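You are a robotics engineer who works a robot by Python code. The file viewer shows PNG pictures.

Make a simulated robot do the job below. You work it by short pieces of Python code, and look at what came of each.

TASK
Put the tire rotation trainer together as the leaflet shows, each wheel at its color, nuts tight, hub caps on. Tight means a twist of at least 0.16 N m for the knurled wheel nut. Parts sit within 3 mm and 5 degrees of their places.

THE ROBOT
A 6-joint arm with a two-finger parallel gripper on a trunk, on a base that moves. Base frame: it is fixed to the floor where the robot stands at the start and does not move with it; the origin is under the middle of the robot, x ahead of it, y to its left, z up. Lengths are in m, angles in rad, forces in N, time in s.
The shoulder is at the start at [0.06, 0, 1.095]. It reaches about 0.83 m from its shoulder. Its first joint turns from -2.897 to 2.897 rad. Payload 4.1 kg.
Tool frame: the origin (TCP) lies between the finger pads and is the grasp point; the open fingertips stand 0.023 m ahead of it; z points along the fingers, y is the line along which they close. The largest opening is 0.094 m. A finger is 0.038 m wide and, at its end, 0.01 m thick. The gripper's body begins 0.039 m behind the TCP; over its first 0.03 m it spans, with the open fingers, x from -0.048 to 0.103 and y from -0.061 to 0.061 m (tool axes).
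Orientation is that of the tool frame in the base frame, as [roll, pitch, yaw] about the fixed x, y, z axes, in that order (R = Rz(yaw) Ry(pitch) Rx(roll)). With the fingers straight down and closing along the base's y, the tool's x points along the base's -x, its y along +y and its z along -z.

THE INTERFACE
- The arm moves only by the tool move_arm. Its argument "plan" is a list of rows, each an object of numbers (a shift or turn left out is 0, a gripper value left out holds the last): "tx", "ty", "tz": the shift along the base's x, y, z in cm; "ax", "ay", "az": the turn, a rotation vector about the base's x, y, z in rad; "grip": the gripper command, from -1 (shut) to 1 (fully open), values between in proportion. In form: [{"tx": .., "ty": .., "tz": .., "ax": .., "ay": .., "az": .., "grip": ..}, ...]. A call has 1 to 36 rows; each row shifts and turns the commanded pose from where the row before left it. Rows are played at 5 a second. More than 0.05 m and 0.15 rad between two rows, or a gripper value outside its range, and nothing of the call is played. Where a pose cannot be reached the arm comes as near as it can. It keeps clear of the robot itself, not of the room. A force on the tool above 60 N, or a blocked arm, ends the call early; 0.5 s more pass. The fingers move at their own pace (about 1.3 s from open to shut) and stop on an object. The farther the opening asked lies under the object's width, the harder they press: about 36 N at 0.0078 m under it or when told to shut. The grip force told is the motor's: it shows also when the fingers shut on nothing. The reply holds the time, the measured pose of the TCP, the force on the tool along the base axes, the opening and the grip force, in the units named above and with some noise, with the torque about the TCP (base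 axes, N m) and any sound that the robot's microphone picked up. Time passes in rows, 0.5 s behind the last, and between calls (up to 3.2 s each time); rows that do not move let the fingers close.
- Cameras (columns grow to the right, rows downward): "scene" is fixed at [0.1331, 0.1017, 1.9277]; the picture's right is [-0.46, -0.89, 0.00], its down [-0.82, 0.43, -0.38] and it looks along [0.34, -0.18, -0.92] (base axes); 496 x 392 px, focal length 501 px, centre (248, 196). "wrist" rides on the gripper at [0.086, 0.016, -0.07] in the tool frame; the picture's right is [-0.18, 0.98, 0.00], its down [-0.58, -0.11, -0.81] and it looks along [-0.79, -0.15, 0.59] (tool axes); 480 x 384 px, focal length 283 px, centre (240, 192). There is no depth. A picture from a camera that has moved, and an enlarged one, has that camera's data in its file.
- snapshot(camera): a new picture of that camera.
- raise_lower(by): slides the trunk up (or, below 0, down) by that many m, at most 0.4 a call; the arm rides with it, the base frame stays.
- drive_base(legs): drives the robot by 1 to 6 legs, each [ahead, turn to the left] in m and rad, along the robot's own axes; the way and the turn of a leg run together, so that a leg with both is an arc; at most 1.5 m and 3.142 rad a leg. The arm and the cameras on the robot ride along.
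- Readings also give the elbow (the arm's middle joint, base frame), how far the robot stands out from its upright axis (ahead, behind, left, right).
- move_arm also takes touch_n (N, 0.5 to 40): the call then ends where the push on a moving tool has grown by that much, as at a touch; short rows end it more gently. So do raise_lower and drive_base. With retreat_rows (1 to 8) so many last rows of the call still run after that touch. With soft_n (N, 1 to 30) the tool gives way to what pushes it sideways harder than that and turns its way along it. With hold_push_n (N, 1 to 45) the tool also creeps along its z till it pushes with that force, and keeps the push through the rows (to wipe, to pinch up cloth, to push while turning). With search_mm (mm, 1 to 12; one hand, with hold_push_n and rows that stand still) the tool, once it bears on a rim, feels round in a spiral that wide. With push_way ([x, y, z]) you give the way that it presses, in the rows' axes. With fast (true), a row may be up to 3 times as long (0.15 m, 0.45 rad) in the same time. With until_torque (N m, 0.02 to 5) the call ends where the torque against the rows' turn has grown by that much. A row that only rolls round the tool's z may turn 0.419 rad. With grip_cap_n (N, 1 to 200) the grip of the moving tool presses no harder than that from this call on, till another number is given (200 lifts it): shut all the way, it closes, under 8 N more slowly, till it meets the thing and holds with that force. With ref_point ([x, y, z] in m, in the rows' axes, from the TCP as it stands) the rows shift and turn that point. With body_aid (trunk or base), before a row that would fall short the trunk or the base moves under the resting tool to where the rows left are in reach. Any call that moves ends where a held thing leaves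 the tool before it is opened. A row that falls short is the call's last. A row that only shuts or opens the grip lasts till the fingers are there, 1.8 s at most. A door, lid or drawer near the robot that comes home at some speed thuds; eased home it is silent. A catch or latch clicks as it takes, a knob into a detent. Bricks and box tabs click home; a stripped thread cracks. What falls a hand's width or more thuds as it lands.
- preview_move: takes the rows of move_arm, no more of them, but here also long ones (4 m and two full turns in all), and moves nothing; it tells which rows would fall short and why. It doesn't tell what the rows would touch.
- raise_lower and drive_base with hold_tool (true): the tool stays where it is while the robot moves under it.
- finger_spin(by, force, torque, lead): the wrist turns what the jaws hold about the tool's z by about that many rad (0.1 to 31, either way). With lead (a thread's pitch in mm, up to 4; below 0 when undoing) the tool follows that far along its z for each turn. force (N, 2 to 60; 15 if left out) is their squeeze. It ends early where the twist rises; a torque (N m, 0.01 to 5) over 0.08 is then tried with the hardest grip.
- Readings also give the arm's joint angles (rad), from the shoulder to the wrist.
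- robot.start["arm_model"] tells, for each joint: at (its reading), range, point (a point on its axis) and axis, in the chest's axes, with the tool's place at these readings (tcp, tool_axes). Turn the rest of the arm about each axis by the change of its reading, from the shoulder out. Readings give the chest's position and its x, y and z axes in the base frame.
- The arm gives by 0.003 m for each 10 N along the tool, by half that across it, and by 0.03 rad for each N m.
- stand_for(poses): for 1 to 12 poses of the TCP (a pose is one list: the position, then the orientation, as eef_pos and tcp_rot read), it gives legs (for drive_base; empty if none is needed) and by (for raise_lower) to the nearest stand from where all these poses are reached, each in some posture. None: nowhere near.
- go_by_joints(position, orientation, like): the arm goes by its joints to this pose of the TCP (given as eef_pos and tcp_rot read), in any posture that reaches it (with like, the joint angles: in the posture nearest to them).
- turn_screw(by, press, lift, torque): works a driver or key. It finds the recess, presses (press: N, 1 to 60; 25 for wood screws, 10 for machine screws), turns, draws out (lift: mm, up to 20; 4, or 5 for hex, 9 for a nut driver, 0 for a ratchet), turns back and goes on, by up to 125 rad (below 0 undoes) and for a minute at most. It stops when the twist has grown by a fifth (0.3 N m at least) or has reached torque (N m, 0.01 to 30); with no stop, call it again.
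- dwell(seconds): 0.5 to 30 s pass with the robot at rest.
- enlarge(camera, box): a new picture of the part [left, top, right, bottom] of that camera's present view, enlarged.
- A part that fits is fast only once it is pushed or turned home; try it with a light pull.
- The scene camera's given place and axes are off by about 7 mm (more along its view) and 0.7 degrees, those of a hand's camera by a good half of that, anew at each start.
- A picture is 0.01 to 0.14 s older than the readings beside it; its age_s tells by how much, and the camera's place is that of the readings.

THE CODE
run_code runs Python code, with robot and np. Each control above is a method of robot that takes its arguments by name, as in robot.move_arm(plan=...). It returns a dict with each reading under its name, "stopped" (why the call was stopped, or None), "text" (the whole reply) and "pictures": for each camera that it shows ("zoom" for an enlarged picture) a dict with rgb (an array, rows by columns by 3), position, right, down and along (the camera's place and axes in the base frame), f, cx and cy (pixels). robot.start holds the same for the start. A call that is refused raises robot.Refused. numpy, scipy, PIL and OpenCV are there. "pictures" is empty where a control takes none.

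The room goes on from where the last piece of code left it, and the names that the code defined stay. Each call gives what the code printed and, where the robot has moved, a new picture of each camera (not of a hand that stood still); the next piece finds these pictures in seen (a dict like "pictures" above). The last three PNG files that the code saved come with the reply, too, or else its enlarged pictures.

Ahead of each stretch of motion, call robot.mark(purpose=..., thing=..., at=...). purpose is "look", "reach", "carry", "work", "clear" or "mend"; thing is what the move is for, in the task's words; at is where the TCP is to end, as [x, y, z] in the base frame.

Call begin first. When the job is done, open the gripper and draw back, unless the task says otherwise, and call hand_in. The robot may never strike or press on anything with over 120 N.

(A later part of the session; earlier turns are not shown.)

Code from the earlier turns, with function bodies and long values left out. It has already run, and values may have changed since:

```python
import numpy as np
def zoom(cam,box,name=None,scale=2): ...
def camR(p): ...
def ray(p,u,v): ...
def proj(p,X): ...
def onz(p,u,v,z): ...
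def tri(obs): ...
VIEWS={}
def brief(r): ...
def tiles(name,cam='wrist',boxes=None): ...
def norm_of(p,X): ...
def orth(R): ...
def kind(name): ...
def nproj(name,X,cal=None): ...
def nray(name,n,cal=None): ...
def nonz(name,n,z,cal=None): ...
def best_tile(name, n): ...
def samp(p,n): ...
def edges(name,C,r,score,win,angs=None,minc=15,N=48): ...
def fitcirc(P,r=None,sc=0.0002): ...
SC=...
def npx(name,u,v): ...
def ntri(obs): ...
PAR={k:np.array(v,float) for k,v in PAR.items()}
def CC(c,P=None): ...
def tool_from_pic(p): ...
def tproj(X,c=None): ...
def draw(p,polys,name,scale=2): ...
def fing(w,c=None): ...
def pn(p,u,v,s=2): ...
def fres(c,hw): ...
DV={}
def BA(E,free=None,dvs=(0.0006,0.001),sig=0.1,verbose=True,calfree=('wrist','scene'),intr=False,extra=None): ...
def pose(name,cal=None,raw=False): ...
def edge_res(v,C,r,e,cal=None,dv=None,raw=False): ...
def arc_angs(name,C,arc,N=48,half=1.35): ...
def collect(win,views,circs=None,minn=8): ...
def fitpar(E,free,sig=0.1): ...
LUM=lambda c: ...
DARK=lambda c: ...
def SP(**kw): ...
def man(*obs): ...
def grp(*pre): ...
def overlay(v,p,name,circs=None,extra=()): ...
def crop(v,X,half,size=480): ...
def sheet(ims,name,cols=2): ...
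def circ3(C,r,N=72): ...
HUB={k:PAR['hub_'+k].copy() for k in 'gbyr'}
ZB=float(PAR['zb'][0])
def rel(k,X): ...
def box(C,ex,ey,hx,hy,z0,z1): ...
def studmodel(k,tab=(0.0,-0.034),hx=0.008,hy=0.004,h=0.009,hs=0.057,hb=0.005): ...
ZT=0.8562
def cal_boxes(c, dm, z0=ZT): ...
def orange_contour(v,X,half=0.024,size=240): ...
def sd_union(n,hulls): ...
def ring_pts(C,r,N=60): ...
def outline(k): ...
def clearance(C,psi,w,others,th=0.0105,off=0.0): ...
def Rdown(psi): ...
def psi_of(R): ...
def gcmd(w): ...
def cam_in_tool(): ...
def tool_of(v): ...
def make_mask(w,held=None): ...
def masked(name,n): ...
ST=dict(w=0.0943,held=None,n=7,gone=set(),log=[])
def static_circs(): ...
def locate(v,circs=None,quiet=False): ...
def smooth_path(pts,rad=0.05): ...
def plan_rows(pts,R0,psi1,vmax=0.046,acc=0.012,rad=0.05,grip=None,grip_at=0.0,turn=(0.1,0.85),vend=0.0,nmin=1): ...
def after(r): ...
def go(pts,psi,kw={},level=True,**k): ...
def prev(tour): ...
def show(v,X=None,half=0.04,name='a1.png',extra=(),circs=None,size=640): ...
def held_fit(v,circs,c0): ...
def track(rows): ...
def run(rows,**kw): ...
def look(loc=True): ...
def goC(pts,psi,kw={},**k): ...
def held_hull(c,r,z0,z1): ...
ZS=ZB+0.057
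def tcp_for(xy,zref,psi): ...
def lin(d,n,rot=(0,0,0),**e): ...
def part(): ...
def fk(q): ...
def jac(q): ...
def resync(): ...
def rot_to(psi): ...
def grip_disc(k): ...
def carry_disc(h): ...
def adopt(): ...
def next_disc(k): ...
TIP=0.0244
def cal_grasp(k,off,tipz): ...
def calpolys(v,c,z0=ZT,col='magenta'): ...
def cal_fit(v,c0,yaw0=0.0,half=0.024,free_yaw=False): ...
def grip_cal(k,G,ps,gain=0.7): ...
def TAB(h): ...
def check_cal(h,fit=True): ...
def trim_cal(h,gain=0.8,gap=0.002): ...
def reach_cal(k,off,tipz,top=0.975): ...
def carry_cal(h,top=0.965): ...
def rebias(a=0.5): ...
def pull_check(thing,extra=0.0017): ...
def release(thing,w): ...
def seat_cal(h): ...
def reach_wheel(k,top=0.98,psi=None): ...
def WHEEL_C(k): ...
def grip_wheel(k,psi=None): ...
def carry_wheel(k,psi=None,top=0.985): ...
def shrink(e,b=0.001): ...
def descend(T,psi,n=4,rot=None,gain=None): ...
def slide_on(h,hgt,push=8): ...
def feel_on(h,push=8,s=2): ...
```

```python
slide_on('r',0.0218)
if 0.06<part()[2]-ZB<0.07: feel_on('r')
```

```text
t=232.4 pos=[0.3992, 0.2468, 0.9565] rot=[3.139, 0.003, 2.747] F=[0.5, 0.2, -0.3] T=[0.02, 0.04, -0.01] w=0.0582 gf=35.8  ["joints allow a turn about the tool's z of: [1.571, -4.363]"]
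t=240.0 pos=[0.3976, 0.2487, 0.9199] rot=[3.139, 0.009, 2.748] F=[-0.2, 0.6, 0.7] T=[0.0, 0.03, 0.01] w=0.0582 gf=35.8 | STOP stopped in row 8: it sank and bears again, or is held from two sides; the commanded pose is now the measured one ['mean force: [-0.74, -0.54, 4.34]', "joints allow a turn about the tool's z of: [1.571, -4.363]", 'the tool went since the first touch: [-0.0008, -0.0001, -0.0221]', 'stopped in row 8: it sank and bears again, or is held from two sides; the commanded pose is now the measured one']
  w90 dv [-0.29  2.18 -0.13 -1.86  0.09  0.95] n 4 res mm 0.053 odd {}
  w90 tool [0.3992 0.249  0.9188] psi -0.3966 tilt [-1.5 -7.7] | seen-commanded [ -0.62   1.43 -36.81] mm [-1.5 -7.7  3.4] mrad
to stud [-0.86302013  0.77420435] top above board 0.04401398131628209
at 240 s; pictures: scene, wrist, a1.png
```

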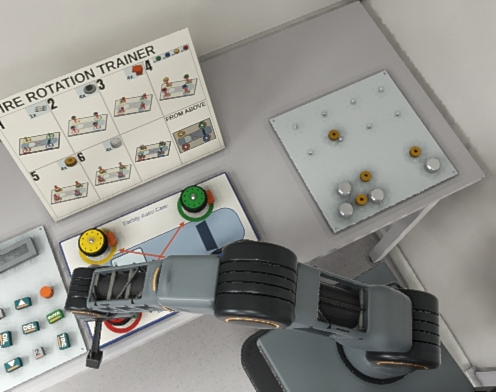

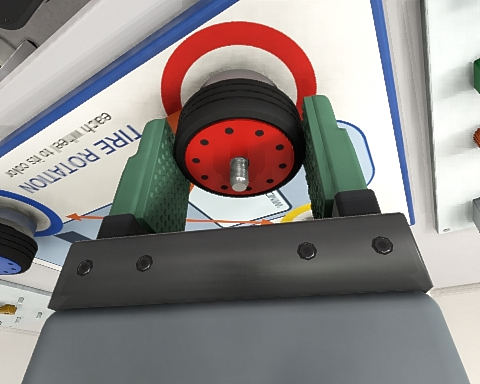

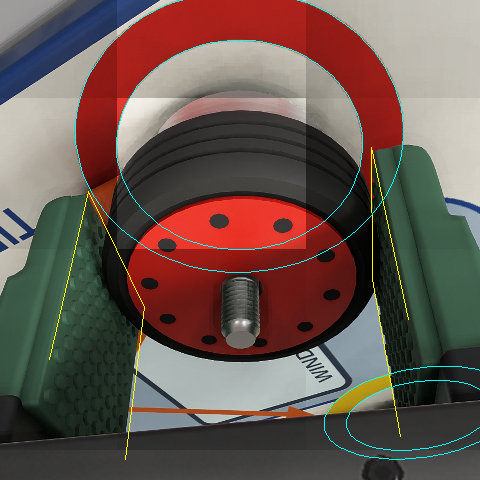

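```python
release('red wheel',0.071)
ZN=ZT+0.0042+TIP
def reach_nut(k,psi,top=0.98,w=0.034,hover=0.912):
    P=PAR[k]
    robot.mark(purpose='reach',thing='knurled wheel nut',at=[*P,ZN])
    r=goC([[*ST['C'][:2],top],[*P,top-0.008],[*P,hover]],psi,rad=[0.025,0.045],grip=gcmd(w),grip_at=0.25)
    v=look();show(v,np.r_[P,0.866],0.04,size=560)
reach_nut('nutB',0.0)
```

```text
t=240.8 pos=[0.3975, 0.249, 0.9198] rot=[3.139, 0.009, 2.748] F=[1.2, 0.0, 1.3] T=[0.0, 0.0, -0.02] w=0.0713 gf=0.0  ['mean force: [0.0, -0.28, 0.2]', "joints allow a turn about the tool's z of: [1.571, -4.363]"]
  w91 dv [-0.47  2.13 -0.04 -1.18 -0.77  1.25] n 5 res mm 0.056 odd {}
  w91 tool [0.399  0.2493 0.9188] psi -0.3961 tilt [-1.1 -8.5] | seen-commanded [-0.2   0.22  0.03] mm [ 0.4 -0.8  0.5] mrad
t=245.4 pos=[0.4232, -0.3659, 0.9109] rot=[3.14, 0.002, -3.14] F=[0.1, -0.3, 0.1] T=[0.01, 0.01, 0.0] w=0.0341 gf=0.1  ["joints allow a turn about the tool's z of: [3.491, -2.443]"]
  w92 dv [-0.98  0.41 -0.19 -0.49  0.06  1.25] n 4 res mm 0.045 odd {}
  w92 tool [ 0.4235 -0.3663  0.9105] psi -0.0005 tilt [ 1.9 -1.2] | seen-commanded [ 0.05 -1.38 -1.52] mm [ 1.9 -1.1 -0.5] mrad
at 245 s; pictures: scene, wrist, a1.png
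```

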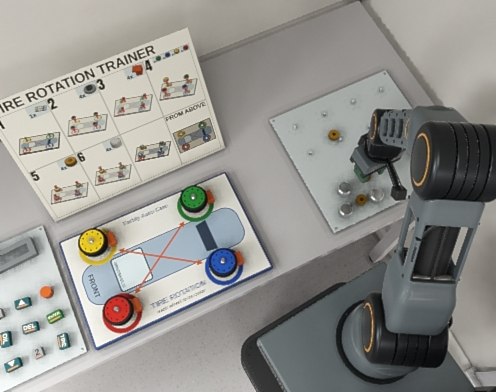

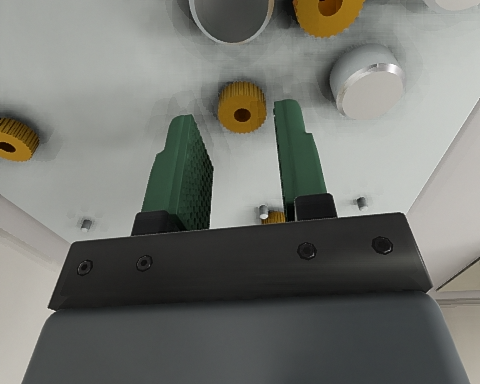

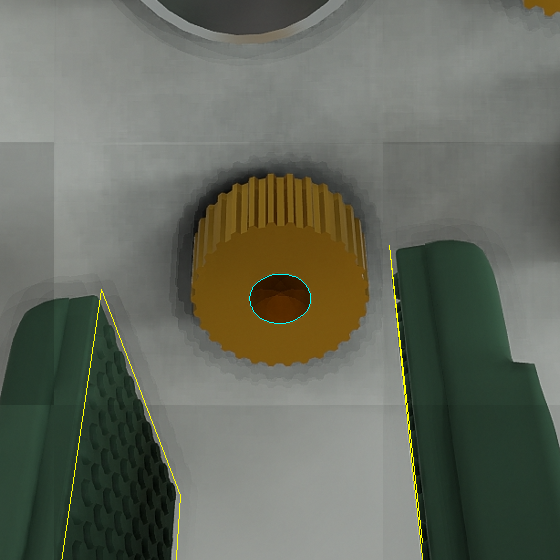

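```python
NUT_C=[(0,0.0043,lambda c:-c[...,0],'all',12),(0,0.0121,SC['y'],'far',20)]
def grip_nut(k,psi,zn=None):
    P=PAR[k];zn=ZN if zn is None else zn
    r=run(descend([*P,zn],psi));v=look()
    c=held_fit(v,NUT_C,ST['R'].T@(np.r_[P,0.8703]-ST['p']))
    want=np.array([0,-0.0002,zn-0.8703]);e=c-want;print('  off (tool)',(e*1000).round(2))
    assert abs(e[1])<0.0025 and abs(e[0])<0.004 and abs(e[2])<0.003
    rebias(0.4);d=ST['R']@np.array([e[0]*0.7 if abs(e[0])>0.0006 else 0,0,0])
    r=run((lin(d,1) if np.abs(d).max()>0 else [])+[dict(grip=-1)]);ST['gone'].add(k);assert 0.019<r['grip_width']<0.0255
    v=look();c=held_fit(v,NUT_C,np.r_[c[0],-0.0002,c[2]]);ST['held']=held_hull(c,0.0125,0,0.0145)
    show(v,np.r_[P,0.866],0.03,size=480,extra=ST['hpolys'])
grip_nut('nutB',0.0)
```

```text
t=246.5 pos=[0.4232, -0.3651, 0.8845] rot=[3.138, 0.002, -3.14] F=[0.7, -0.5, 0.3] T=[0.01, 0.0, 0.03] w=0.0341 gf=0.1  ["joints allow a turn about the tool's z of: [3.491, -2.443]"]
  w93 dv [-0.98 -1.3  -0.71  0.38  0.33  1.16] n 4 res mm 0.064 odd {}
  w93 tool [ 0.4239 -0.3653  0.8842] psi -0.0003 tilt [ 3.1 -0.4] | seen-commanded [ 0.49 -0.39 -0.62] mm [ 3.1 -0.4 -0.3] mrad
  held at (tool frame, mm) [ 1.42  0.49 13.  ] res [(72, 0.01), (29, 0.17)] world [ 0.4225 -0.3648  0.8712]
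  off (tool) [ 1.42  0.69 -1.5 ]
t=247.4 pos=[0.4224, -0.3649, 0.8844] rot=[3.14, 0.002, 3.141] F=[-0.3, -0.2, -0.6] T=[-0.01, -0.02, 0.01] w=0.0238 gf=36.2  ["joints allow a turn about the tool's z of: [3.491, -2.443]"]
  w94 dv [-0.48 -0.44 -1.34 -0.05  0.2   0.49] n 3 res mm 0.078 odd {}
  w94 tool [ 0.4229 -0.3648  0.8844] psi -0.0007 tilt [ 2.7 -1.4] | seen-commanded [ 0.26  0.26 -0.11] mm [ 2.7 -1.4 -0.7] mrad
  held at (tool frame, mm) [ 0.53 -0.   13.02] res [(72, 0.01), (16, 0.16)] world [ 0.4224 -0.3648  0.8714]
at 247 s; pictures: scene, wrist, a1.png
```

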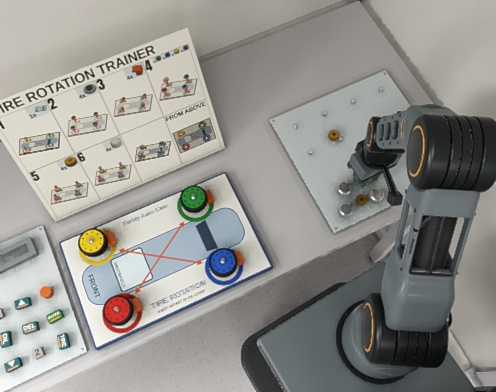

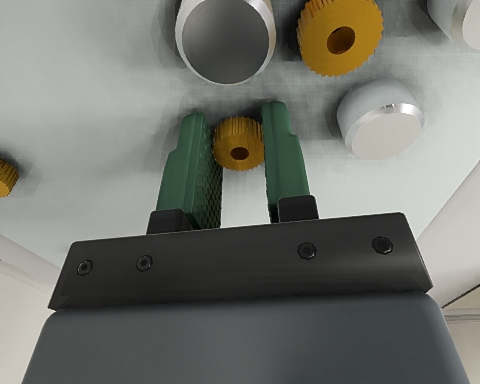

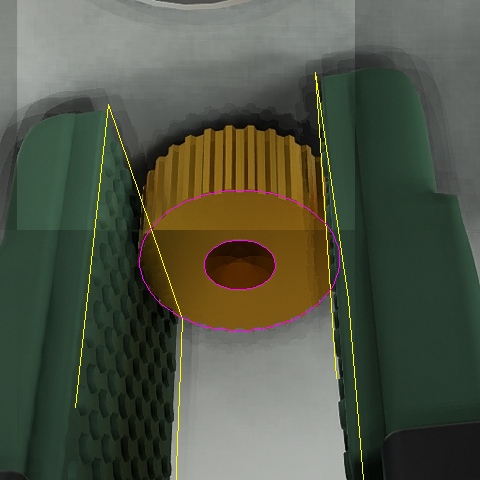

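```python
ST['c']=np.array([-0.0005,-0.0001,0.0141])
for z in (0.975,0.99,1.005): print('camera end',nonz('s0',npx('s0',152.5,184),z).round(3),'tcp y -0.0326', nonz('s0',npx('s0',36,231),z+0.005).round(3),'tcp y 0.205')
# leaflet plane from printed marks seen in the scene and wrist views
ims=[draw(VIEWS[v][0],[],None,2) for v in ('w2',)]
pl_=zoom('scene',[0,20,240,225]);draw(pl_,[],'a1.png');ims[0].save('a2.png')
```

```text
camera end [0.584 0.077 0.975] tcp y -0.0326 [0.598 0.319 0.98 ] tcp y 0.205
camera end [0.577 0.077 0.99 ] tcp y -0.0326 [0.591 0.316 0.995] tcp y 0.205
camera end [0.57  0.077 1.005] tcp y -0.0326 [0.583 0.312 1.01 ] tcp y 0.205
at 247 s; pictures: a1.png, a2.png
```

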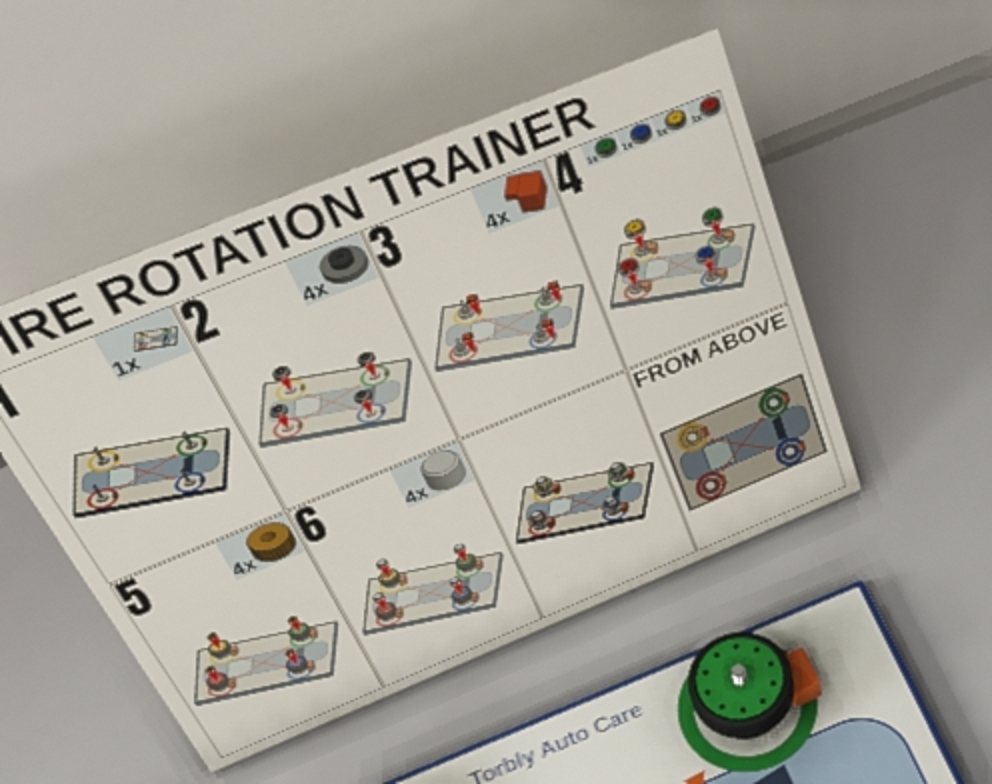

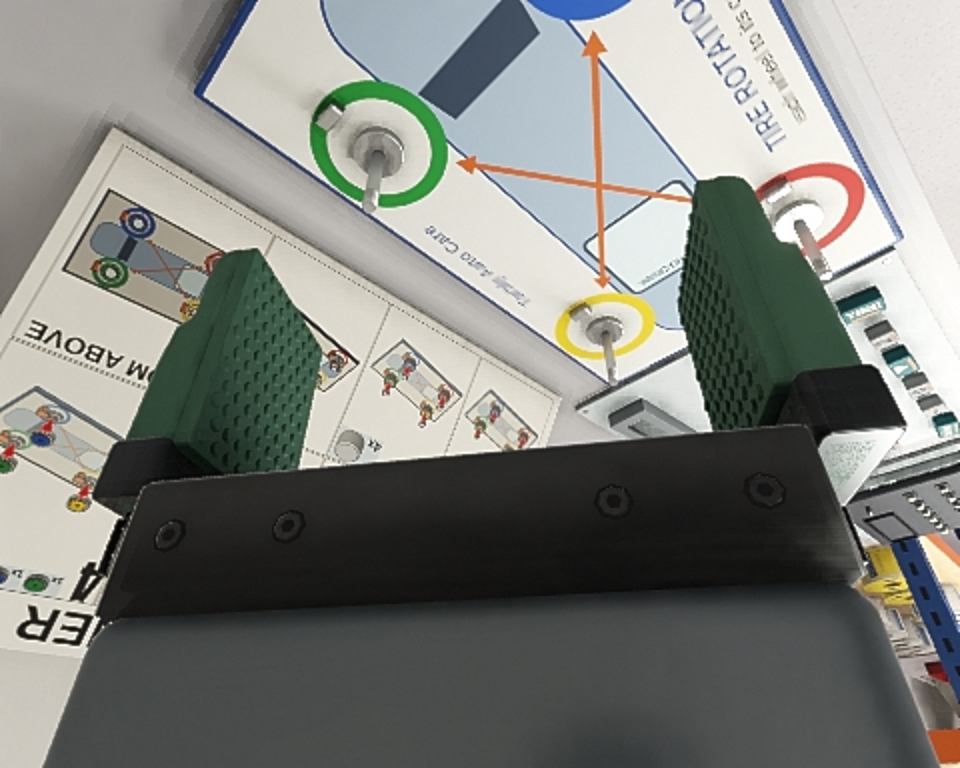

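```python
W2=VIEWS['w2'][0]
LP=np.array([ntri([('s0',pn(pl_,*a)),('w2',pn(W2,*b))]) for a,b in (((860,490),(113,126)),((217,770),(562,397)),((441,466),(349,443)),((774,401),(110,272)),((605,148),(37,582)),((634,228),(80,492)))])
print(LP.round(3));A=np.linalg.lstsq(np.c_[np.ones(len(LP)),LP[:,1:]],LP[:,0],rcond=None)[0]
for h in 'gy': print(h,'room to the leaflet at z .96/.99',[round(A@[1,HUB[h][1],z]-HUB[h][0],3) for z in (0.96,0.99)])
def carry_nut(h,psi,top=0.98):
    T=tcp_for(HUB[h],ZS+0.014+0.008,psi)
    robot.mark(purpose='carry',thing='knurled wheel nut',at=list(tcp_for(HUB[h],ZS+0.012,psi)))
    r=goC([[*ST['C'][:2],top-0.008],[*T[:2],top+0.003],T],psi,rad=[0.065,0.035])
    v=look();print('to stud',(part()[:2]-HUB[h])*1000,'gap',part()[2]-0.014-ZS)
    show(v,np.r_[HUB[h],0.925],0.05,extra=[(nproj(v,q),'lime') for q in studmodel(h)[3:5]]+[(nproj(v,circ3(part(),r_)),'magenta') for r_ in (0.0043,0.012)],size=560)
carry_nut('g',0.0)
```

```text
[[ 0.647 -0.116  0.852]
 [ 0.657  0.301  0.856]
 [ 0.721  0.108  0.956]
 [ 0.689 -0.083  0.922]
 [ 0.781 -0.044  1.081]
 [ 0.763 -0.044  1.03 ]]
g room to the leaflet at z .96/.99 [np.float64(0.171), np.float64(0.189)]
y room to the leaflet at z .96/.99 [np.float64(0.165), np.float64(0.184)]
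t=250.9 pos=[0.5446, 0.0106, 0.9615] rot=[3.14, 0.002, 3.141] F=[-0.3, 0.7, -0.5] T=[0.0, 0.01, 0.0] w=0.0238 gf=36.2  ["joints allow a turn about the tool's z of: [2.618, -3.316]"]
  w95 dv [ 1.06  0.06 -0.36  0.09 -0.36  0.05] n 2 res mm 0.054 odd {}
  w95 tool [0.5445 0.0101 0.961 ] psi -0.0021 tilt [ 2.6 -0.4] | seen-commanded [ 0.55 -0.17  1.29] mm [ 2.6 -0.4 -2.1] mrad
to stud [ 0.55080159 -0.13794354] gap 0.009293021523279932
at 251 s; pictures: scene, wrist, a1.png
```

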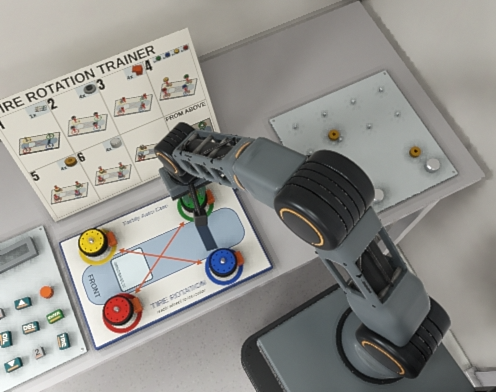

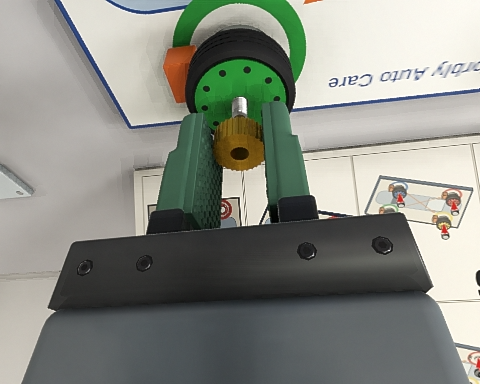

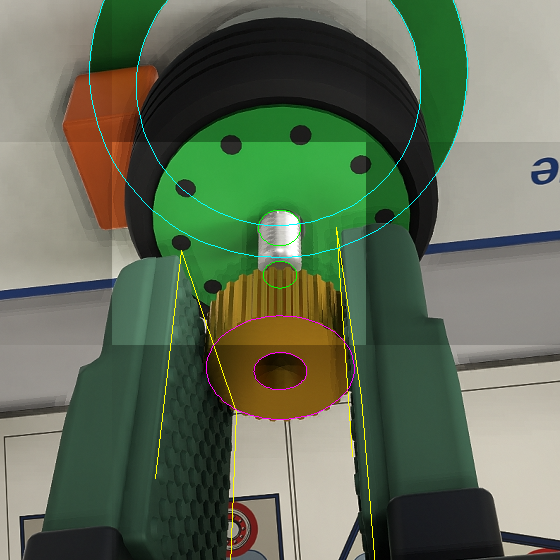

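```python
h='g'
e=shrink(HUB[h]-part()[:2]);gap=part()[2]-0.014-ZS
r=run(lin([*e,-0.004],1)+lin([0,0,-(gap-0.005)],1)+lin([0,0,-0.016],11),touch_n=4)
v=look();resync();print('to stud',(part()[:2]-HUB[h])*1000,'nut foot below stud tip',(ZS-(part()[2]-0.014))*1000)
def shownut(v,h,size=560): show(v,np.r_[HUB[h],0.922],0.035,extra=[(nproj(v,q),'lime') for q in studmodel(h)[3:5]]+[(nproj(v,circ3(part(),r_)),'magenta') for r_ in (0.0043,0.012)],size=size,circs=[])
shownut(v,h)
```

```text
t=253.3 pos=[0.543, 0.0107, 0.9419] rot=[3.14, 0.002, 3.141] F=[0.9, -1.4, -0.5] T=[-0.05, -0.01, 0.01] w=0.0238 gf=35.8 | STOP stopped in row 10: the force on the tool changed by as much as was asked; the commanded pose now lies on the row's line, as far along as the tool got ["joints allow a turn about the tool's z of: [2.618, -3.316]", "stopped in row 10: the force on the tool changed by as much as was asked; the commanded pose now lies on the row's line, as far along as the tool got"]
  w96 dv [ 0.56  0.24 -0.88  0.23  0.03  0.07] n 2 res mm 0.049 odd {}
  w96 tool [0.5439 0.0102 0.9424] psi -0.0027 tilt [ 1.5 -1. ] | seen-commanded [ 0.25 -0.08  6.94] mm [ 1.5 -1.  -2.7] mrad
to stud [-0.00690559  0.00380998] nut foot below stud tip 9.355634011245728
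at 253 s; pictures: scene, wrist, a1.png
```

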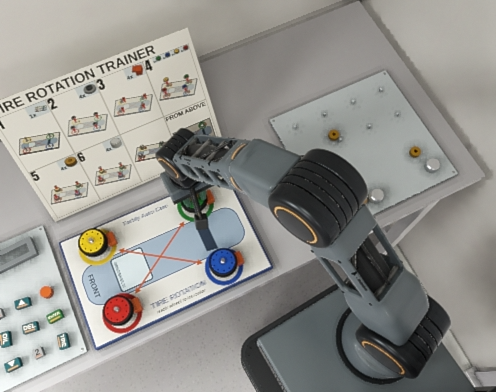

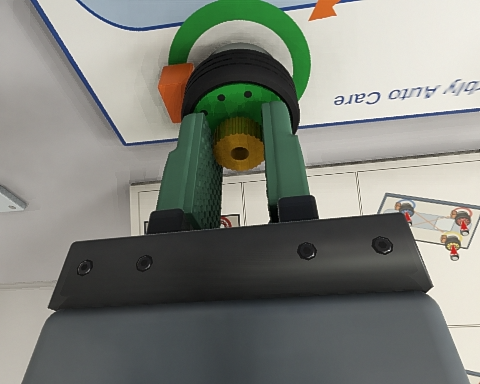

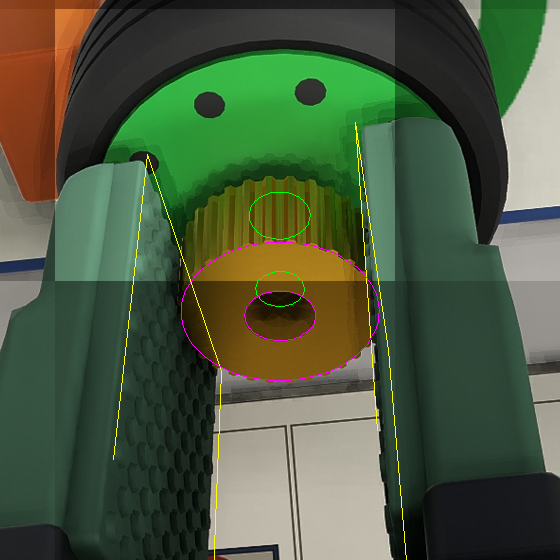

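```python
robot.mark(purpose='work',thing='knurled wheel nut (screw tight)',at=list(ST['p']-[0,0,0.004]))
r=robot.finger_spin(by=31,force=15,torque=0.24,lead=1.25);after(r);print(r['text'])
ST['held']=None
v=look();adopt()
def nut_seen(v,h):
    c=held_fit(v,NUT_C,ST['R'].T@(np.r_[HUB[h],ZB+0.058]-ST['p']))
    # the nut is on the stud's axis: take its height from where the sight line meets that axis
    o,R=pose(v);X=ST['p']+ST['R']@c;d=X-o;t=((HUB[h]-o[:2])@d[:2])/(d[:2]@d[:2]);Y=o+t*d
    print('  nut top above board',round((Y[2]-ZB)*1000,2),'side',((Y[:2]-HUB[h])*1000).round(2));return Y[2]
zt=nut_seen(v,h)
show(v,np.r_[HUB[h],0.92],0.035,extra=[(nproj(v,q),'lime') for q in studmodel(h)[3:4]]+ST['hpolys'],size=560,circs=[])
```

```text
t=312.0 pos=[0.5424, 0.0103, 0.9396] rot=[3.128, 0.004, 0.862] F=[-0.6, 0.5, -0.4] T=[-0.03, 0.01, 0.0] w=0.0386 gf=0.1  ['mean force: [0.33, -0.14, -0.31]', 'fingers rolled: 17.977', 'strokes: 7']
time_s: 312.0
eef_pos: [0.5424, 0.0103, 0.9396]
tcp_rot: [3.128, 0.004, 0.862]
ft_force: [-0.6, 0.5, -0.4]
mean force: [0.33, -0.14, -0.31]
wrist_torque: [-0.03, 0.01, 0.0]
grip_width: 0.0386
grasp_force: 0.1
joint angles: [-0.351, 0.607, 0.0, 1.752, -0.017, 0.78, 2.69]
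elbow: [0.3008, -0.0912, 1.3286]
trunk travel left (down, up): [-0.525, 0.065]
robot x, y, heading: [0.0425, -0.174, 0.044]
stands out: [0.603, 0.26, 0.27, 0.268]
chest position: [0.0472, -0.173, 1.0945]
chest axes: [[0.9989, 0.047, 0.0], [-0.047, 0.9989, -0.0001], [0.0, 0.0001, 1.0]]
fingers rolled: 17.977
strokes: 7
  w97 dv [ 1.57  1.04 -0.94  0.71  1.58  0.12] n 4 res mm 0.061 odd {}
  w97 tool [0.5452 0.0111 0.9398] psi -2.2804 tilt [-7.9 -6.2] | seen-commanded [ 1.52  0.77 -2.3 ] mm [    3.    -12.2 -2280.3] mrad
  held at (tool frame, mm) [-0.24  0.16 13.96] res [(70, 0.01), (36, 0.19)] world [0.5452 0.0107 0.9258]
  nut top above board 58.27 side [ 0.06 -0.07]
at 312 s; pictures: scene, wrist, a1.png
```

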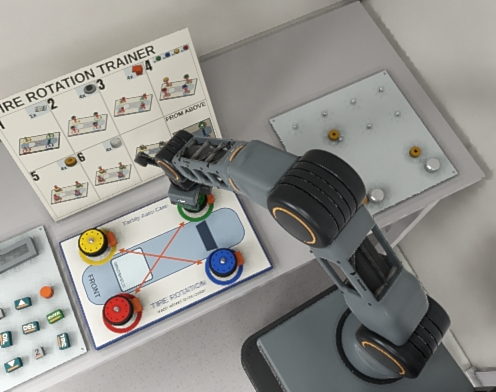

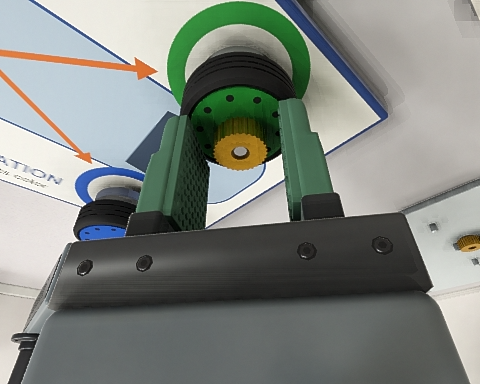

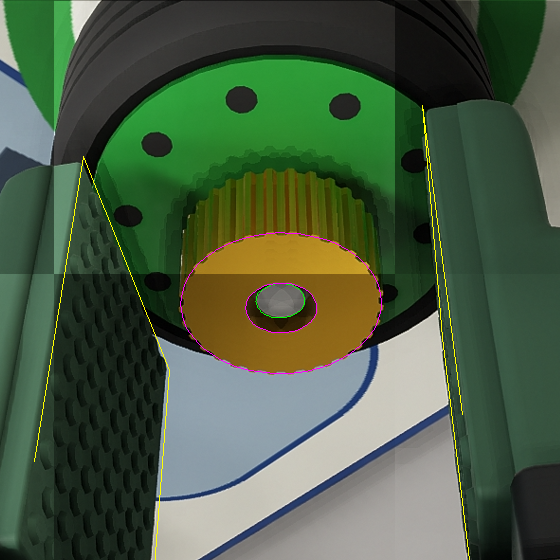

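```python
r=robot.finger_spin(by=12,force=15,torque=0.24,lead=1.25);after(r);print({k:v for k,v in r.items() if k not in('text','pictures')})
v=look();adopt();zt=nut_seen(v,h)
show(v,np.r_[HUB[h],0.92],0.035,extra=[(nproj(v,q),'lime') for q in studmodel(h)[3:4]]+ST['hpolys'],size=560,circs=[])
```

```text
t=345.1 pos=[0.5421, 0.0104, 0.9385] rot=[-3.139, 0.002, -2.393] F=[0.7, -0.8, -0.2] T=[-0.02, -0.01, 0.03] w=0.0387 gf=0.1 | STOP the twist at the wrist rose to the torque asked for ['mean force: [-0.26, 0.09, 0.37]', 'fingers rolled: 3.194', 'strokes: 4', 'stopped: the twist at the wrist rose to the torque asked for']
{'stopped': 'the twist at the wrist rose to the torque asked for', 'time_s': 345.1, 'eef_pos': [0.5421, 0.0104, 0.9385], 'tcp_rot': [-3.139, 0.002, -2.393], 'ft_force': [0.7, -0.8, -0.2], 'mean force': [-0.26, 0.09, 0.37], 'wrist_torque': [-0.02, -0.01, 0.03], 'grip_width': 0.0387, 'grasp_force': 0.1, 'joint angles': [-0.347, 0.613, 0.0, 1.752, -0.003, 0.775, -0.353], 'elbow': [0.299, -0.0898, 1.3273], 'trunk travel left (down, up)': [-0.525, 0.065], 'robot x, y, heading': [0.0425, -0.174, 0.044], 'stands out': [0.557, 0.26, 0.27, 0.268], 'chest position': [0.0472, -0.173, 1.0945], 'chest axes': [[0.9989, 0.047, 0.0], [-0.047, 0.9989, -0.0001], [0.0, 0.0001, 1.0]], 'fingers rolled': 3.194, 'strokes': 4}
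  w98 dv [-0.19  0.03  0.73  1.11 -0.29 -0.29] n 4 res mm 0.055 odd {}
  w98 tool [0.5437 0.01   0.9378] psi 0.7471 tilt [-2.  -2.8] | seen-commanded [-1.5  -1.12 -1.93] mm [ -13.2   15.3 3027.4] mrad
  held at (tool frame, mm) [ 0.15 -0.21 12.3 ] res [(72, 0.01), (32, 0.17)] world [0.5437 0.0097 0.9255]
  nut top above board 58.12 side [ 0.01 -0.02]
at 345 s; pictures: scene, wrist, a1.png
```

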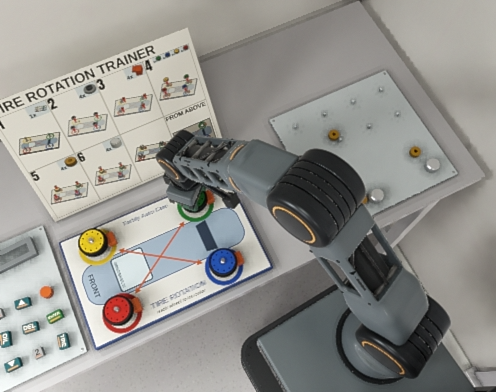

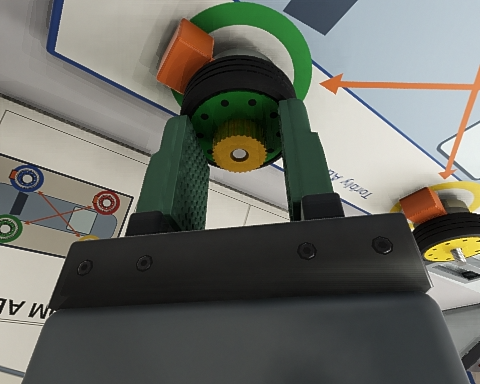

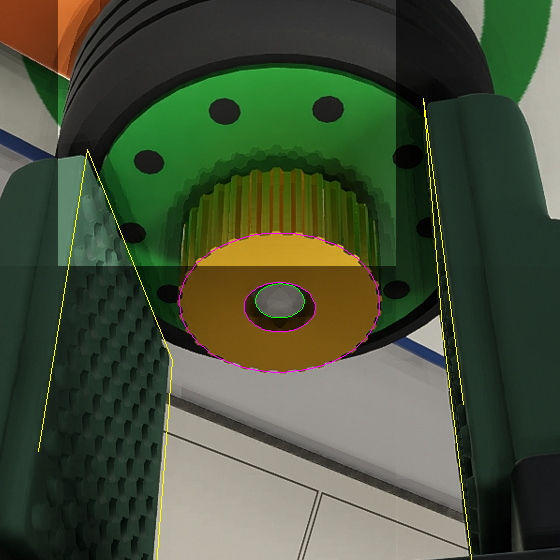

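```python
def nut_rel(k):
    # the nut still stands on the tray: its height is known, so take its place from the sight line
    v=ST['v'];c=held_fit(v,NUT_C,ST['R'].T@(np.r_[PAR[k],0.8703]-ST['p']));o,R=pose(v);X=ST['p']+ST['R']@c
    Y=o+(X-o)*(0.8703-o[2])/(X[2]-o[2]);ST['c']=ST['R'].T@(Y-ST['p']);print('  nut in tool frame',(ST['c']*1000).round(2));return ST['c']
def grip_nut(k,psi,zn=None):
    P=PAR[k];zn=ZN if zn is None else zn
    r=run(descend([*P,zn],psi));v=look();c=nut_rel(k)
    e=c-np.array([0,-0.0002,zn-0.8703])
    assert abs(e[1])<0.0025 and abs(e[0])<0.004 and -0.0018<e[2]<0.003
    rebias(0.4);d=ST['R']@np.array([e[0]*0.7 if abs(e[0])>0.0008 else 0,0,0])
    r=run((lin(d,1) if np.abs(d).max()>0 else [])+[dict(grip=-1)]);assert 0.019<r['grip_width']<0.0255
    ST['gone'].add(k);v=look()
    if v not in DV: ST['p'][2]=0.8703+c[2]
    c=nut_rel(k);ST['held']=held_hull(c,0.0125,0,0.0145)
robot.mark(purpose='clear',thing='knurled wheel nut',at=[*ST['C'][:2],0.975])
reach_nut('nutA',0.5,top=0.982)
```

```text
t=348.4 pos=[0.5488, -0.3561, 0.9133] rot=[3.139, -0.002, -2.641] F=[-0.1, -0.5, -0.5] T=[0.01, 0.01, 0.0] w=0.0345 gf=0.0  ["joints allow a turn about the tool's z of: [3.84, -2.094]"]
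  w99 dv [ 1.3  -0.41 -0.69 -0.2  -0.06 -0.17] n 1 res mm 0.022 odd {}
  w99 tool [ 0.5508 -0.3566  0.912 ] psi 0.5003 tilt [3.4 3.3] | seen-commanded [1.41 0.36 0.03] mm [3.4 3.3 0.3] mrad
at 348 s; pictures: scene, wrist, a1.png
```

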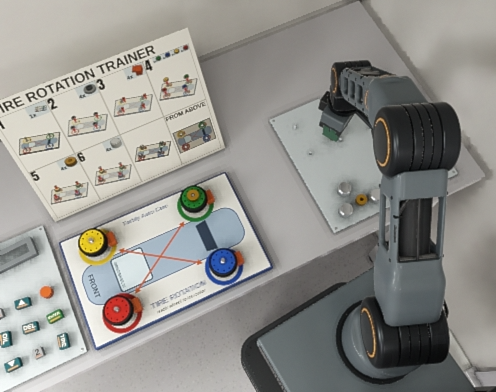

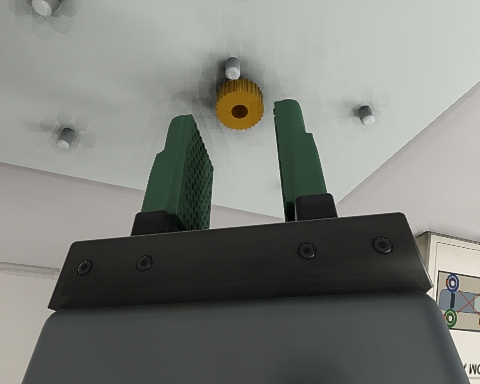

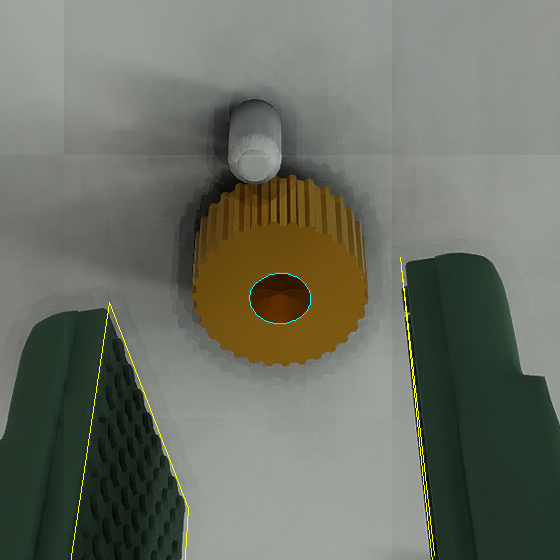

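```python
grip_nut('nutA',0.5);carry_nut('y',0.5,top=0.984)
```

```text
t=349.5 pos=[0.5486, -0.3567, 0.8871] rot=[3.139, -0.001, -2.639] F=[-0.6, 0.4, -0.3] T=[0.0, 0.03, -0.02] w=0.0345 gf=0.0  ["joints allow a turn about the tool's z of: [3.84, -2.094]"]
  w100 dv [-0.05 -0.69 -2.26 -0.35  0.61 -0.13] n 1 res mm 0.022 odd {}
  w100 tool [ 0.5496 -0.3579  0.885 ] psi 0.5007 tilt [2.7 4.3] | seen-commanded [ 0.18 -0.92  0.15] mm [2.7 4.3 0.7] mrad
  held at (tool frame, mm) [-0.    0.88 14.36] res [(72, 0.01), (32, 0.15)] world [ 0.5491 -0.3571  0.8706]
  nut in tool frame [-0.3   0.83 14.66]
t=350.3 pos=[0.5486, -0.3567, 0.8871] rot=[3.139, -0.001, -2.639] F=[0.4, -0.3, 0.0] T=[-0.01, 0.0, -0.01] w=0.0233 gf=35.8  ['mean force: [-0.19, 0.01, 0.34]', "joints allow a turn about the tool's z of: [3.84, -2.094]"]
no features
  w101 tool [ 0.5497 -0.3572  0.8873] psi 0.5008 tilt [3.  3.5] | seen-commanded [0.21 0.17 2.43] mm [3.  3.5 0.8] mrad
  held at (tool frame, mm) [ 0.02  0.02 14.34] res [(72, 0.01), (16, 0.15)] world [ 0.5496 -0.3571  0.8729]
  nut in tool frame [-0.28 -0.03 14.66]
t=354.6 pos=[0.5553, 0.2426, 0.9599] rot=[3.141, 0.0, -2.637] F=[-0.1, 0.7, -0.9] T=[0.03, 0.0, -0.03] w=0.0232 gf=35.6  ["joints allow a turn about the tool's z of: [2.618, -3.142]"]
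  w102 dv [ 1.1  -0.21 -0.54 -0.07 -0.34 -0.11] n 2 res mm 0.067 odd {}
  w102 tool [0.5563 0.2421 0.9594] psi 0.5017 tilt [-0.6  0.6] | seen-commanded [ 0.53  2.1  -0.9 ] mm [-0.6  0.6  1.7] mrad
to stud [0.51978801 2.08860976] gap 0.007101976455218373
at 355 s; pictures: scene, wrist, a1.png
```

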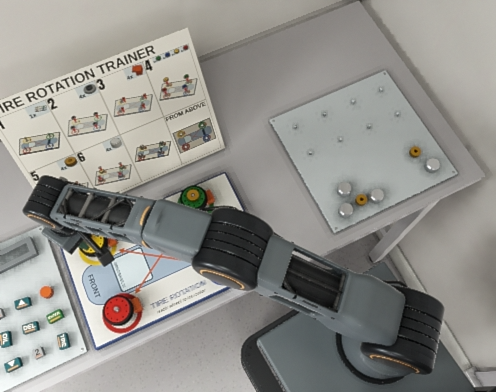

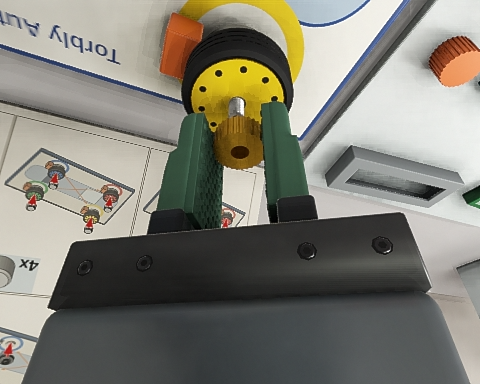

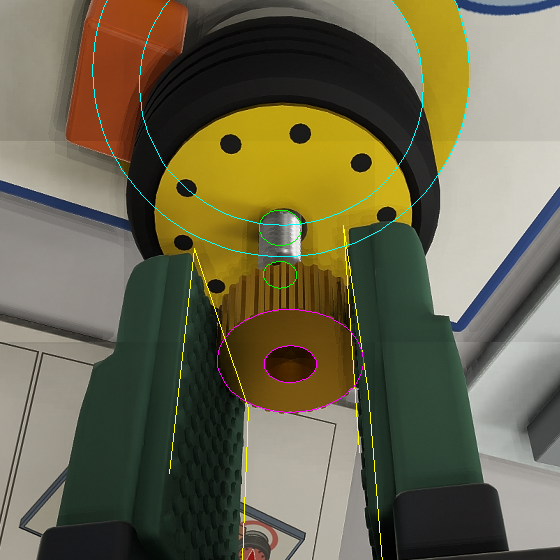

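```python
def set_nut(h):
    e=shrink(HUB[h]-part()[:2]);gap=part()[2]-0.014-ZS
    r=run(lin([*e,-(gap-0.002)*0.55],1)+lin([0,0,-(gap-0.002)*0.45],1))
    v=look();e=HUB[h]-part()[:2];print('to stud',-e*1000,'gap',part()[2]-0.014-ZS)
    e=e*0.6 if np.linalg.norm(e)>0.0006 else e*0
    r=run(lin([*e,-0.001],1)+lin([0,0,-0.0165],11),touch_n=5)
    v=look();resync();dep=ZS-(part()[2]-0.014);print('to stud',(part()[:2]-HUB[h])*1000,'nut foot below stud tip',dep*1000)
    shownut(v,h,480);return dep
dep=set_nut('y')
```

```text
t=355.2 pos=[0.554, 0.2411, 0.9553] rot=[3.141, 0.0, -2.637] F=[0.0, 0.1, 0.3] T=[-0.02, 0.0, -0.01] w=0.0232 gf=36.1  ["joints allow a turn about the tool's z of: [2.618, -3.142]"]
  w103 dv [-0.88 -0.81 -1.04 -0.35  0.51 -0.1 ] n 2 res mm 0.06 odd {}
  w103 tool [0.5551 0.24   0.955 ] psi 0.5032 tilt [0.8 0.7] | seen-commanded [-0.45  1.5  -0.17] mm [0.8 0.7 3.2] mrad
to stud [-0.72135705 -0.07490901] gap 0.002730896069554012
t=357.7 pos=[0.5531, 0.2394, 0.9441] rot=[3.14, 0.002, -2.637] F=[1.2, 3.4, 0.5] T=[0.04, 0.03, 0.0] w=0.0232 gf=36.5 | STOP stopped in row 10: the force on the tool changed by as much as was asked; the commanded pose now lies on the row's line, as far along as the tool got ["joints allow a turn about the tool's z of: [2.618, -3.142]", "stopped in row 10: the force on the tool changed by as much as was asked; the commanded pose now lies on the row's line, as far along as the tool got"]
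  w104 dv [ 0.62 -0.63 -0.28 -0.12 -0.17 -0.17] n 2 res mm 0.043 odd {}
  w104 tool [0.5551 0.2396 0.9437] psi 0.5038 tilt [ 4.2 -0.1] | seen-commanded [-0.84  1.11  6.05] mm [ 4.2 -0.1  3.8] mrad
to stud [-0.66135523 -0.36610407] nut foot below stud tip 8.549343798187724
at 358 s; pictures: scene, wrist, a1.png
```

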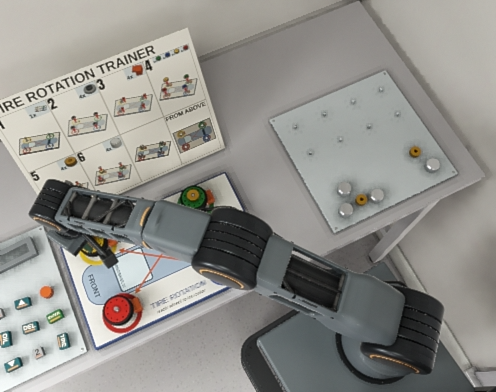

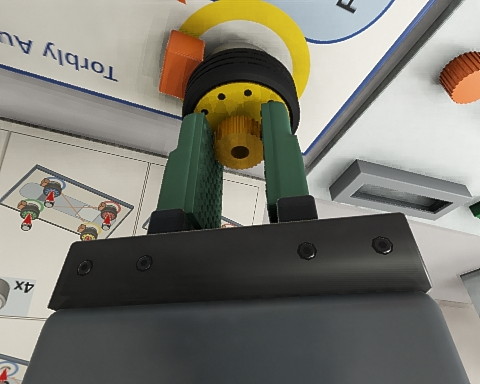

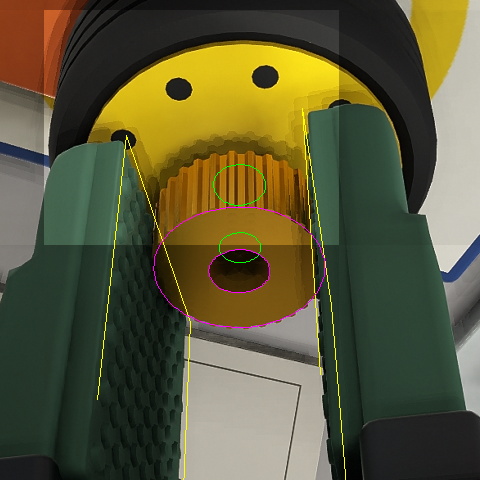

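```python
def spin(h,maxcalls=2):
    robot.mark(purpose='work',thing='knurled wheel nut (screw tight)',at=list(ST['p']-[0,0,0.004]))
    for i in range(maxcalls):
        r=robot.finger_spin(by=31 if i==0 else 12,force=15,torque=0.24,lead=1.25);after(r);ST['held']=None
        v=look();adopt();zt=nut_seen(v,h);print('  fingertips above wheel',round((ST['p'][2]-TIP-ZB-0.0437)*1000,1))
        if r['stopped'] or zt-ZB>0.0605 or ST['p'][2]-TIP-ZB-0.0437<0.0022: break
    show(v,np.r_[HUB[h],0.92],0.035,extra=[(nproj(v,q),'lime') for q in studmodel(h)[3:4]]+ST['hpolys'],size=480,circs=[])
    return r
r=spin('y')
```

```text
t=416.5 pos=[0.5539, 0.2389, 0.9396] rot=[-3.137, 0.002, 1.379] F=[-0.7, 0.9, 0.3] T=[-0.04, 0.0, 0.0] w=0.0375 gf=0.0  ['mean force: [-0.41, 0.21, 0.02]', 'fingers rolled: 17.977', 'strokes: 7']
  w105 dv [ 0.47  2.   -0.05  0.92  1.01  1.31] n 4 res mm 0.058 odd {}
  w105 tool [0.5567 0.241  0.9391] psi -1.7646 tilt [0.3 6.4] | seen-commanded [ 0.76  2.54 -4.31] mm [   -7.1     3.7 -2264.6] mrad
  held at (tool frame, mm) [-0.02 -0.18 13.22] res [(71, 0.01), (31, 0.19)] world [0.5564 0.2411 0.9259]
  nut top above board 58.33 side [ 0.03 -0.01]
  fingertips above wheel 4.4
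t=477.0 pos=[0.554, 0.2402, 0.9368] rot=[-3.14, 0.002, -2.497] F=[0.2, -0.7, -0.6] T=[0.02, 0.01, 0.03] w=0.0372 gf=0.0 | STOP the twist at the wrist rose to the torque asked for ['mean force: [0.25, -0.1, 0.25]', 'fingers rolled: 9.983', 'strokes: 6', 'stopped: the twist at the wrist rose to the torque asked for']
  w106 dv [ 0.4   0.07 -0.78  0.24  0.1  -0.02] n 2 res mm 0.061 odd {}
  w106 tool [0.5553 0.2402 0.9368] psi 0.6417 tilt [-2.2 -2.5] | seen-commanded [-1.35 -0.85 -2.3 ] mm [ 3.7000e+00 -1.9000e+00  2.4063e+03] mrad
  held at (tool frame, mm) [ 0.27 -0.22 11.38] res [(72, 0.01), (29, 0.16)] world [0.5553 0.2398 0.9254]
  nut top above board 58.04 side [-0.02  0.03]
  fingertips above wheel 2.1
at 477 s; pictures: scene, wrist, a1.png
```

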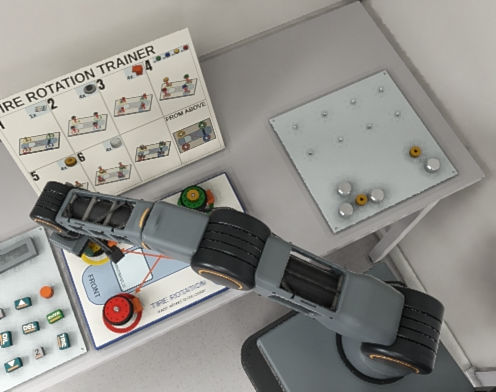

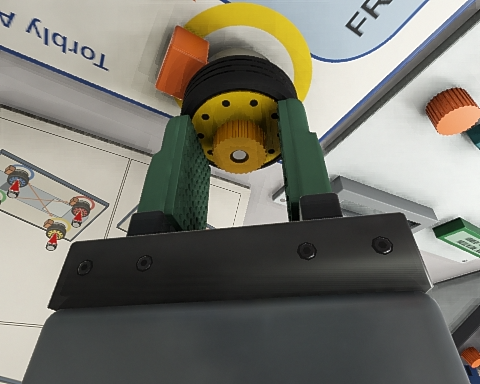

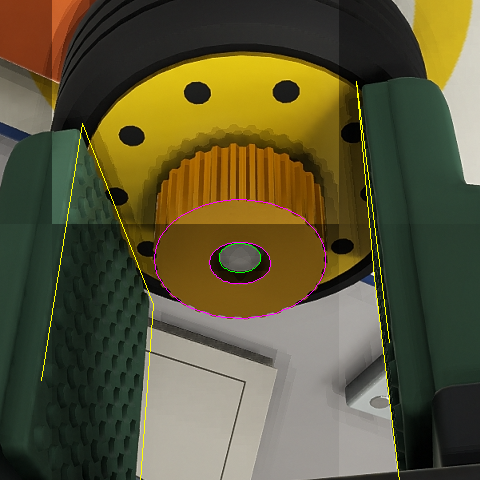

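```python
robot.mark(purpose='clear',thing='knurled wheel nut',at=[*ST['C'][:2],0.975])
reach_nut('nutD',0.3,top=0.984)
grip_nut('nutD',0.3);carry_nut('r',0.3,top=0.985)
```

```text
t=482.0 pos=[0.4214, -0.5004, 0.9102] rot=[3.137, 0.003, -2.835] F=[0.3, -0.5, 1.1] T=[0.02, 0.02, 0.0] w=0.0343 gf=0.1  ["joints allow a turn about the tool's z of: [4.014, -1.745]"]
  w107 dv [ 0.31 -0.67 -2.49 -0.27  0.66 -0.15] n 1 res mm 0.037 odd {}
  w107 tool [ 0.4234 -0.501   0.9096] psi 0.3046 tilt [2.6 0.3] | seen-commanded [ 2.11  0.73 -2.39] mm [2.6 0.3 4.6] mrad
t=483.4 pos=[0.4197, -0.5008, 0.8855] rot=[3.137, 0.003, -2.835] F=[0.2, -0.1, 0.3] T=[0.03, -0.01, -0.03] w=0.0343 gf=0.0  ["joints allow a turn about the tool's z of: [4.014, -1.745]"]
  w108 dv [ 0.09 -0.12  0.52  0.03 -0.1   0.06] n 2 res mm 0.039 odd {}
  w108 tool [ 0.4202 -0.5019  0.8845] psi 0.3045 tilt [ 5.4 -1.9] | seen-commanded [-1.15 -0.12 -0.25] mm [ 5.4 -1.9  4.5] mrad
  held at (tool frame, mm) [-0.3  -0.16 13.52] res [(72, 0.01), (29, 0.16)] world [ 0.4205 -0.5019  0.871 ]
  nut in tool frame [-1.05 -0.29 14.25]
t=484.3 pos=[0.42, -0.5, 0.8862] rot=[3.139, 0.004, -2.836] F=[-0.3, 0.2, -0.6] T=[-0.03, 0.06, -0.02] w=0.0237 gf=36.1  ["joints allow a turn about the tool's z of: [4.014, -1.745]"]
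  w109 dv [-0.66 -1.02 -0.09 -0.2   0.14 -0.11] n 1 res mm 0.024 odd {}
  w109 tool [ 0.4206 -0.5011  0.8862] psi 0.3044 tilt [ 4.4 -2.9] | seen-commanded [-0.97  0.52  1.51] mm [ 4.4 -2.9  4.4] mrad
  held at (tool frame, mm) [4.900e-01 1.000e-02 1.494e+01] res [(72, 0.01), (15, 0.14)] world [ 0.4201 -0.5012  0.8713]
  nut in tool frame [-0.48 -0.16 15.91]
t=489.2 pos=[0.3988, 0.2477, 0.9653] rot=[3.141, 0.002, -2.837] F=[1.0, 0.6, -0.9] T=[0.02, 0.0, 0.0] w=0.0237 gf=35.7  ["joints allow a turn about the tool's z of: [2.269, -3.665]"]
  w110 dv [0.53 0.45 0.45 0.05 0.12 2.33] n 6 res mm 0.039 odd {}
  w110 tool [0.3995 0.2482 0.9638] psi 0.3044 tilt [-0.3 -2.6] | seen-commanded [-0.01  0.14  2.23] mm [-0.3 -2.6  4.4] mrad
to stud [0.02792023 0.14257476] gap 0.010228585081051622
at 489 s; pictures: scene, wrist, a1.png
```

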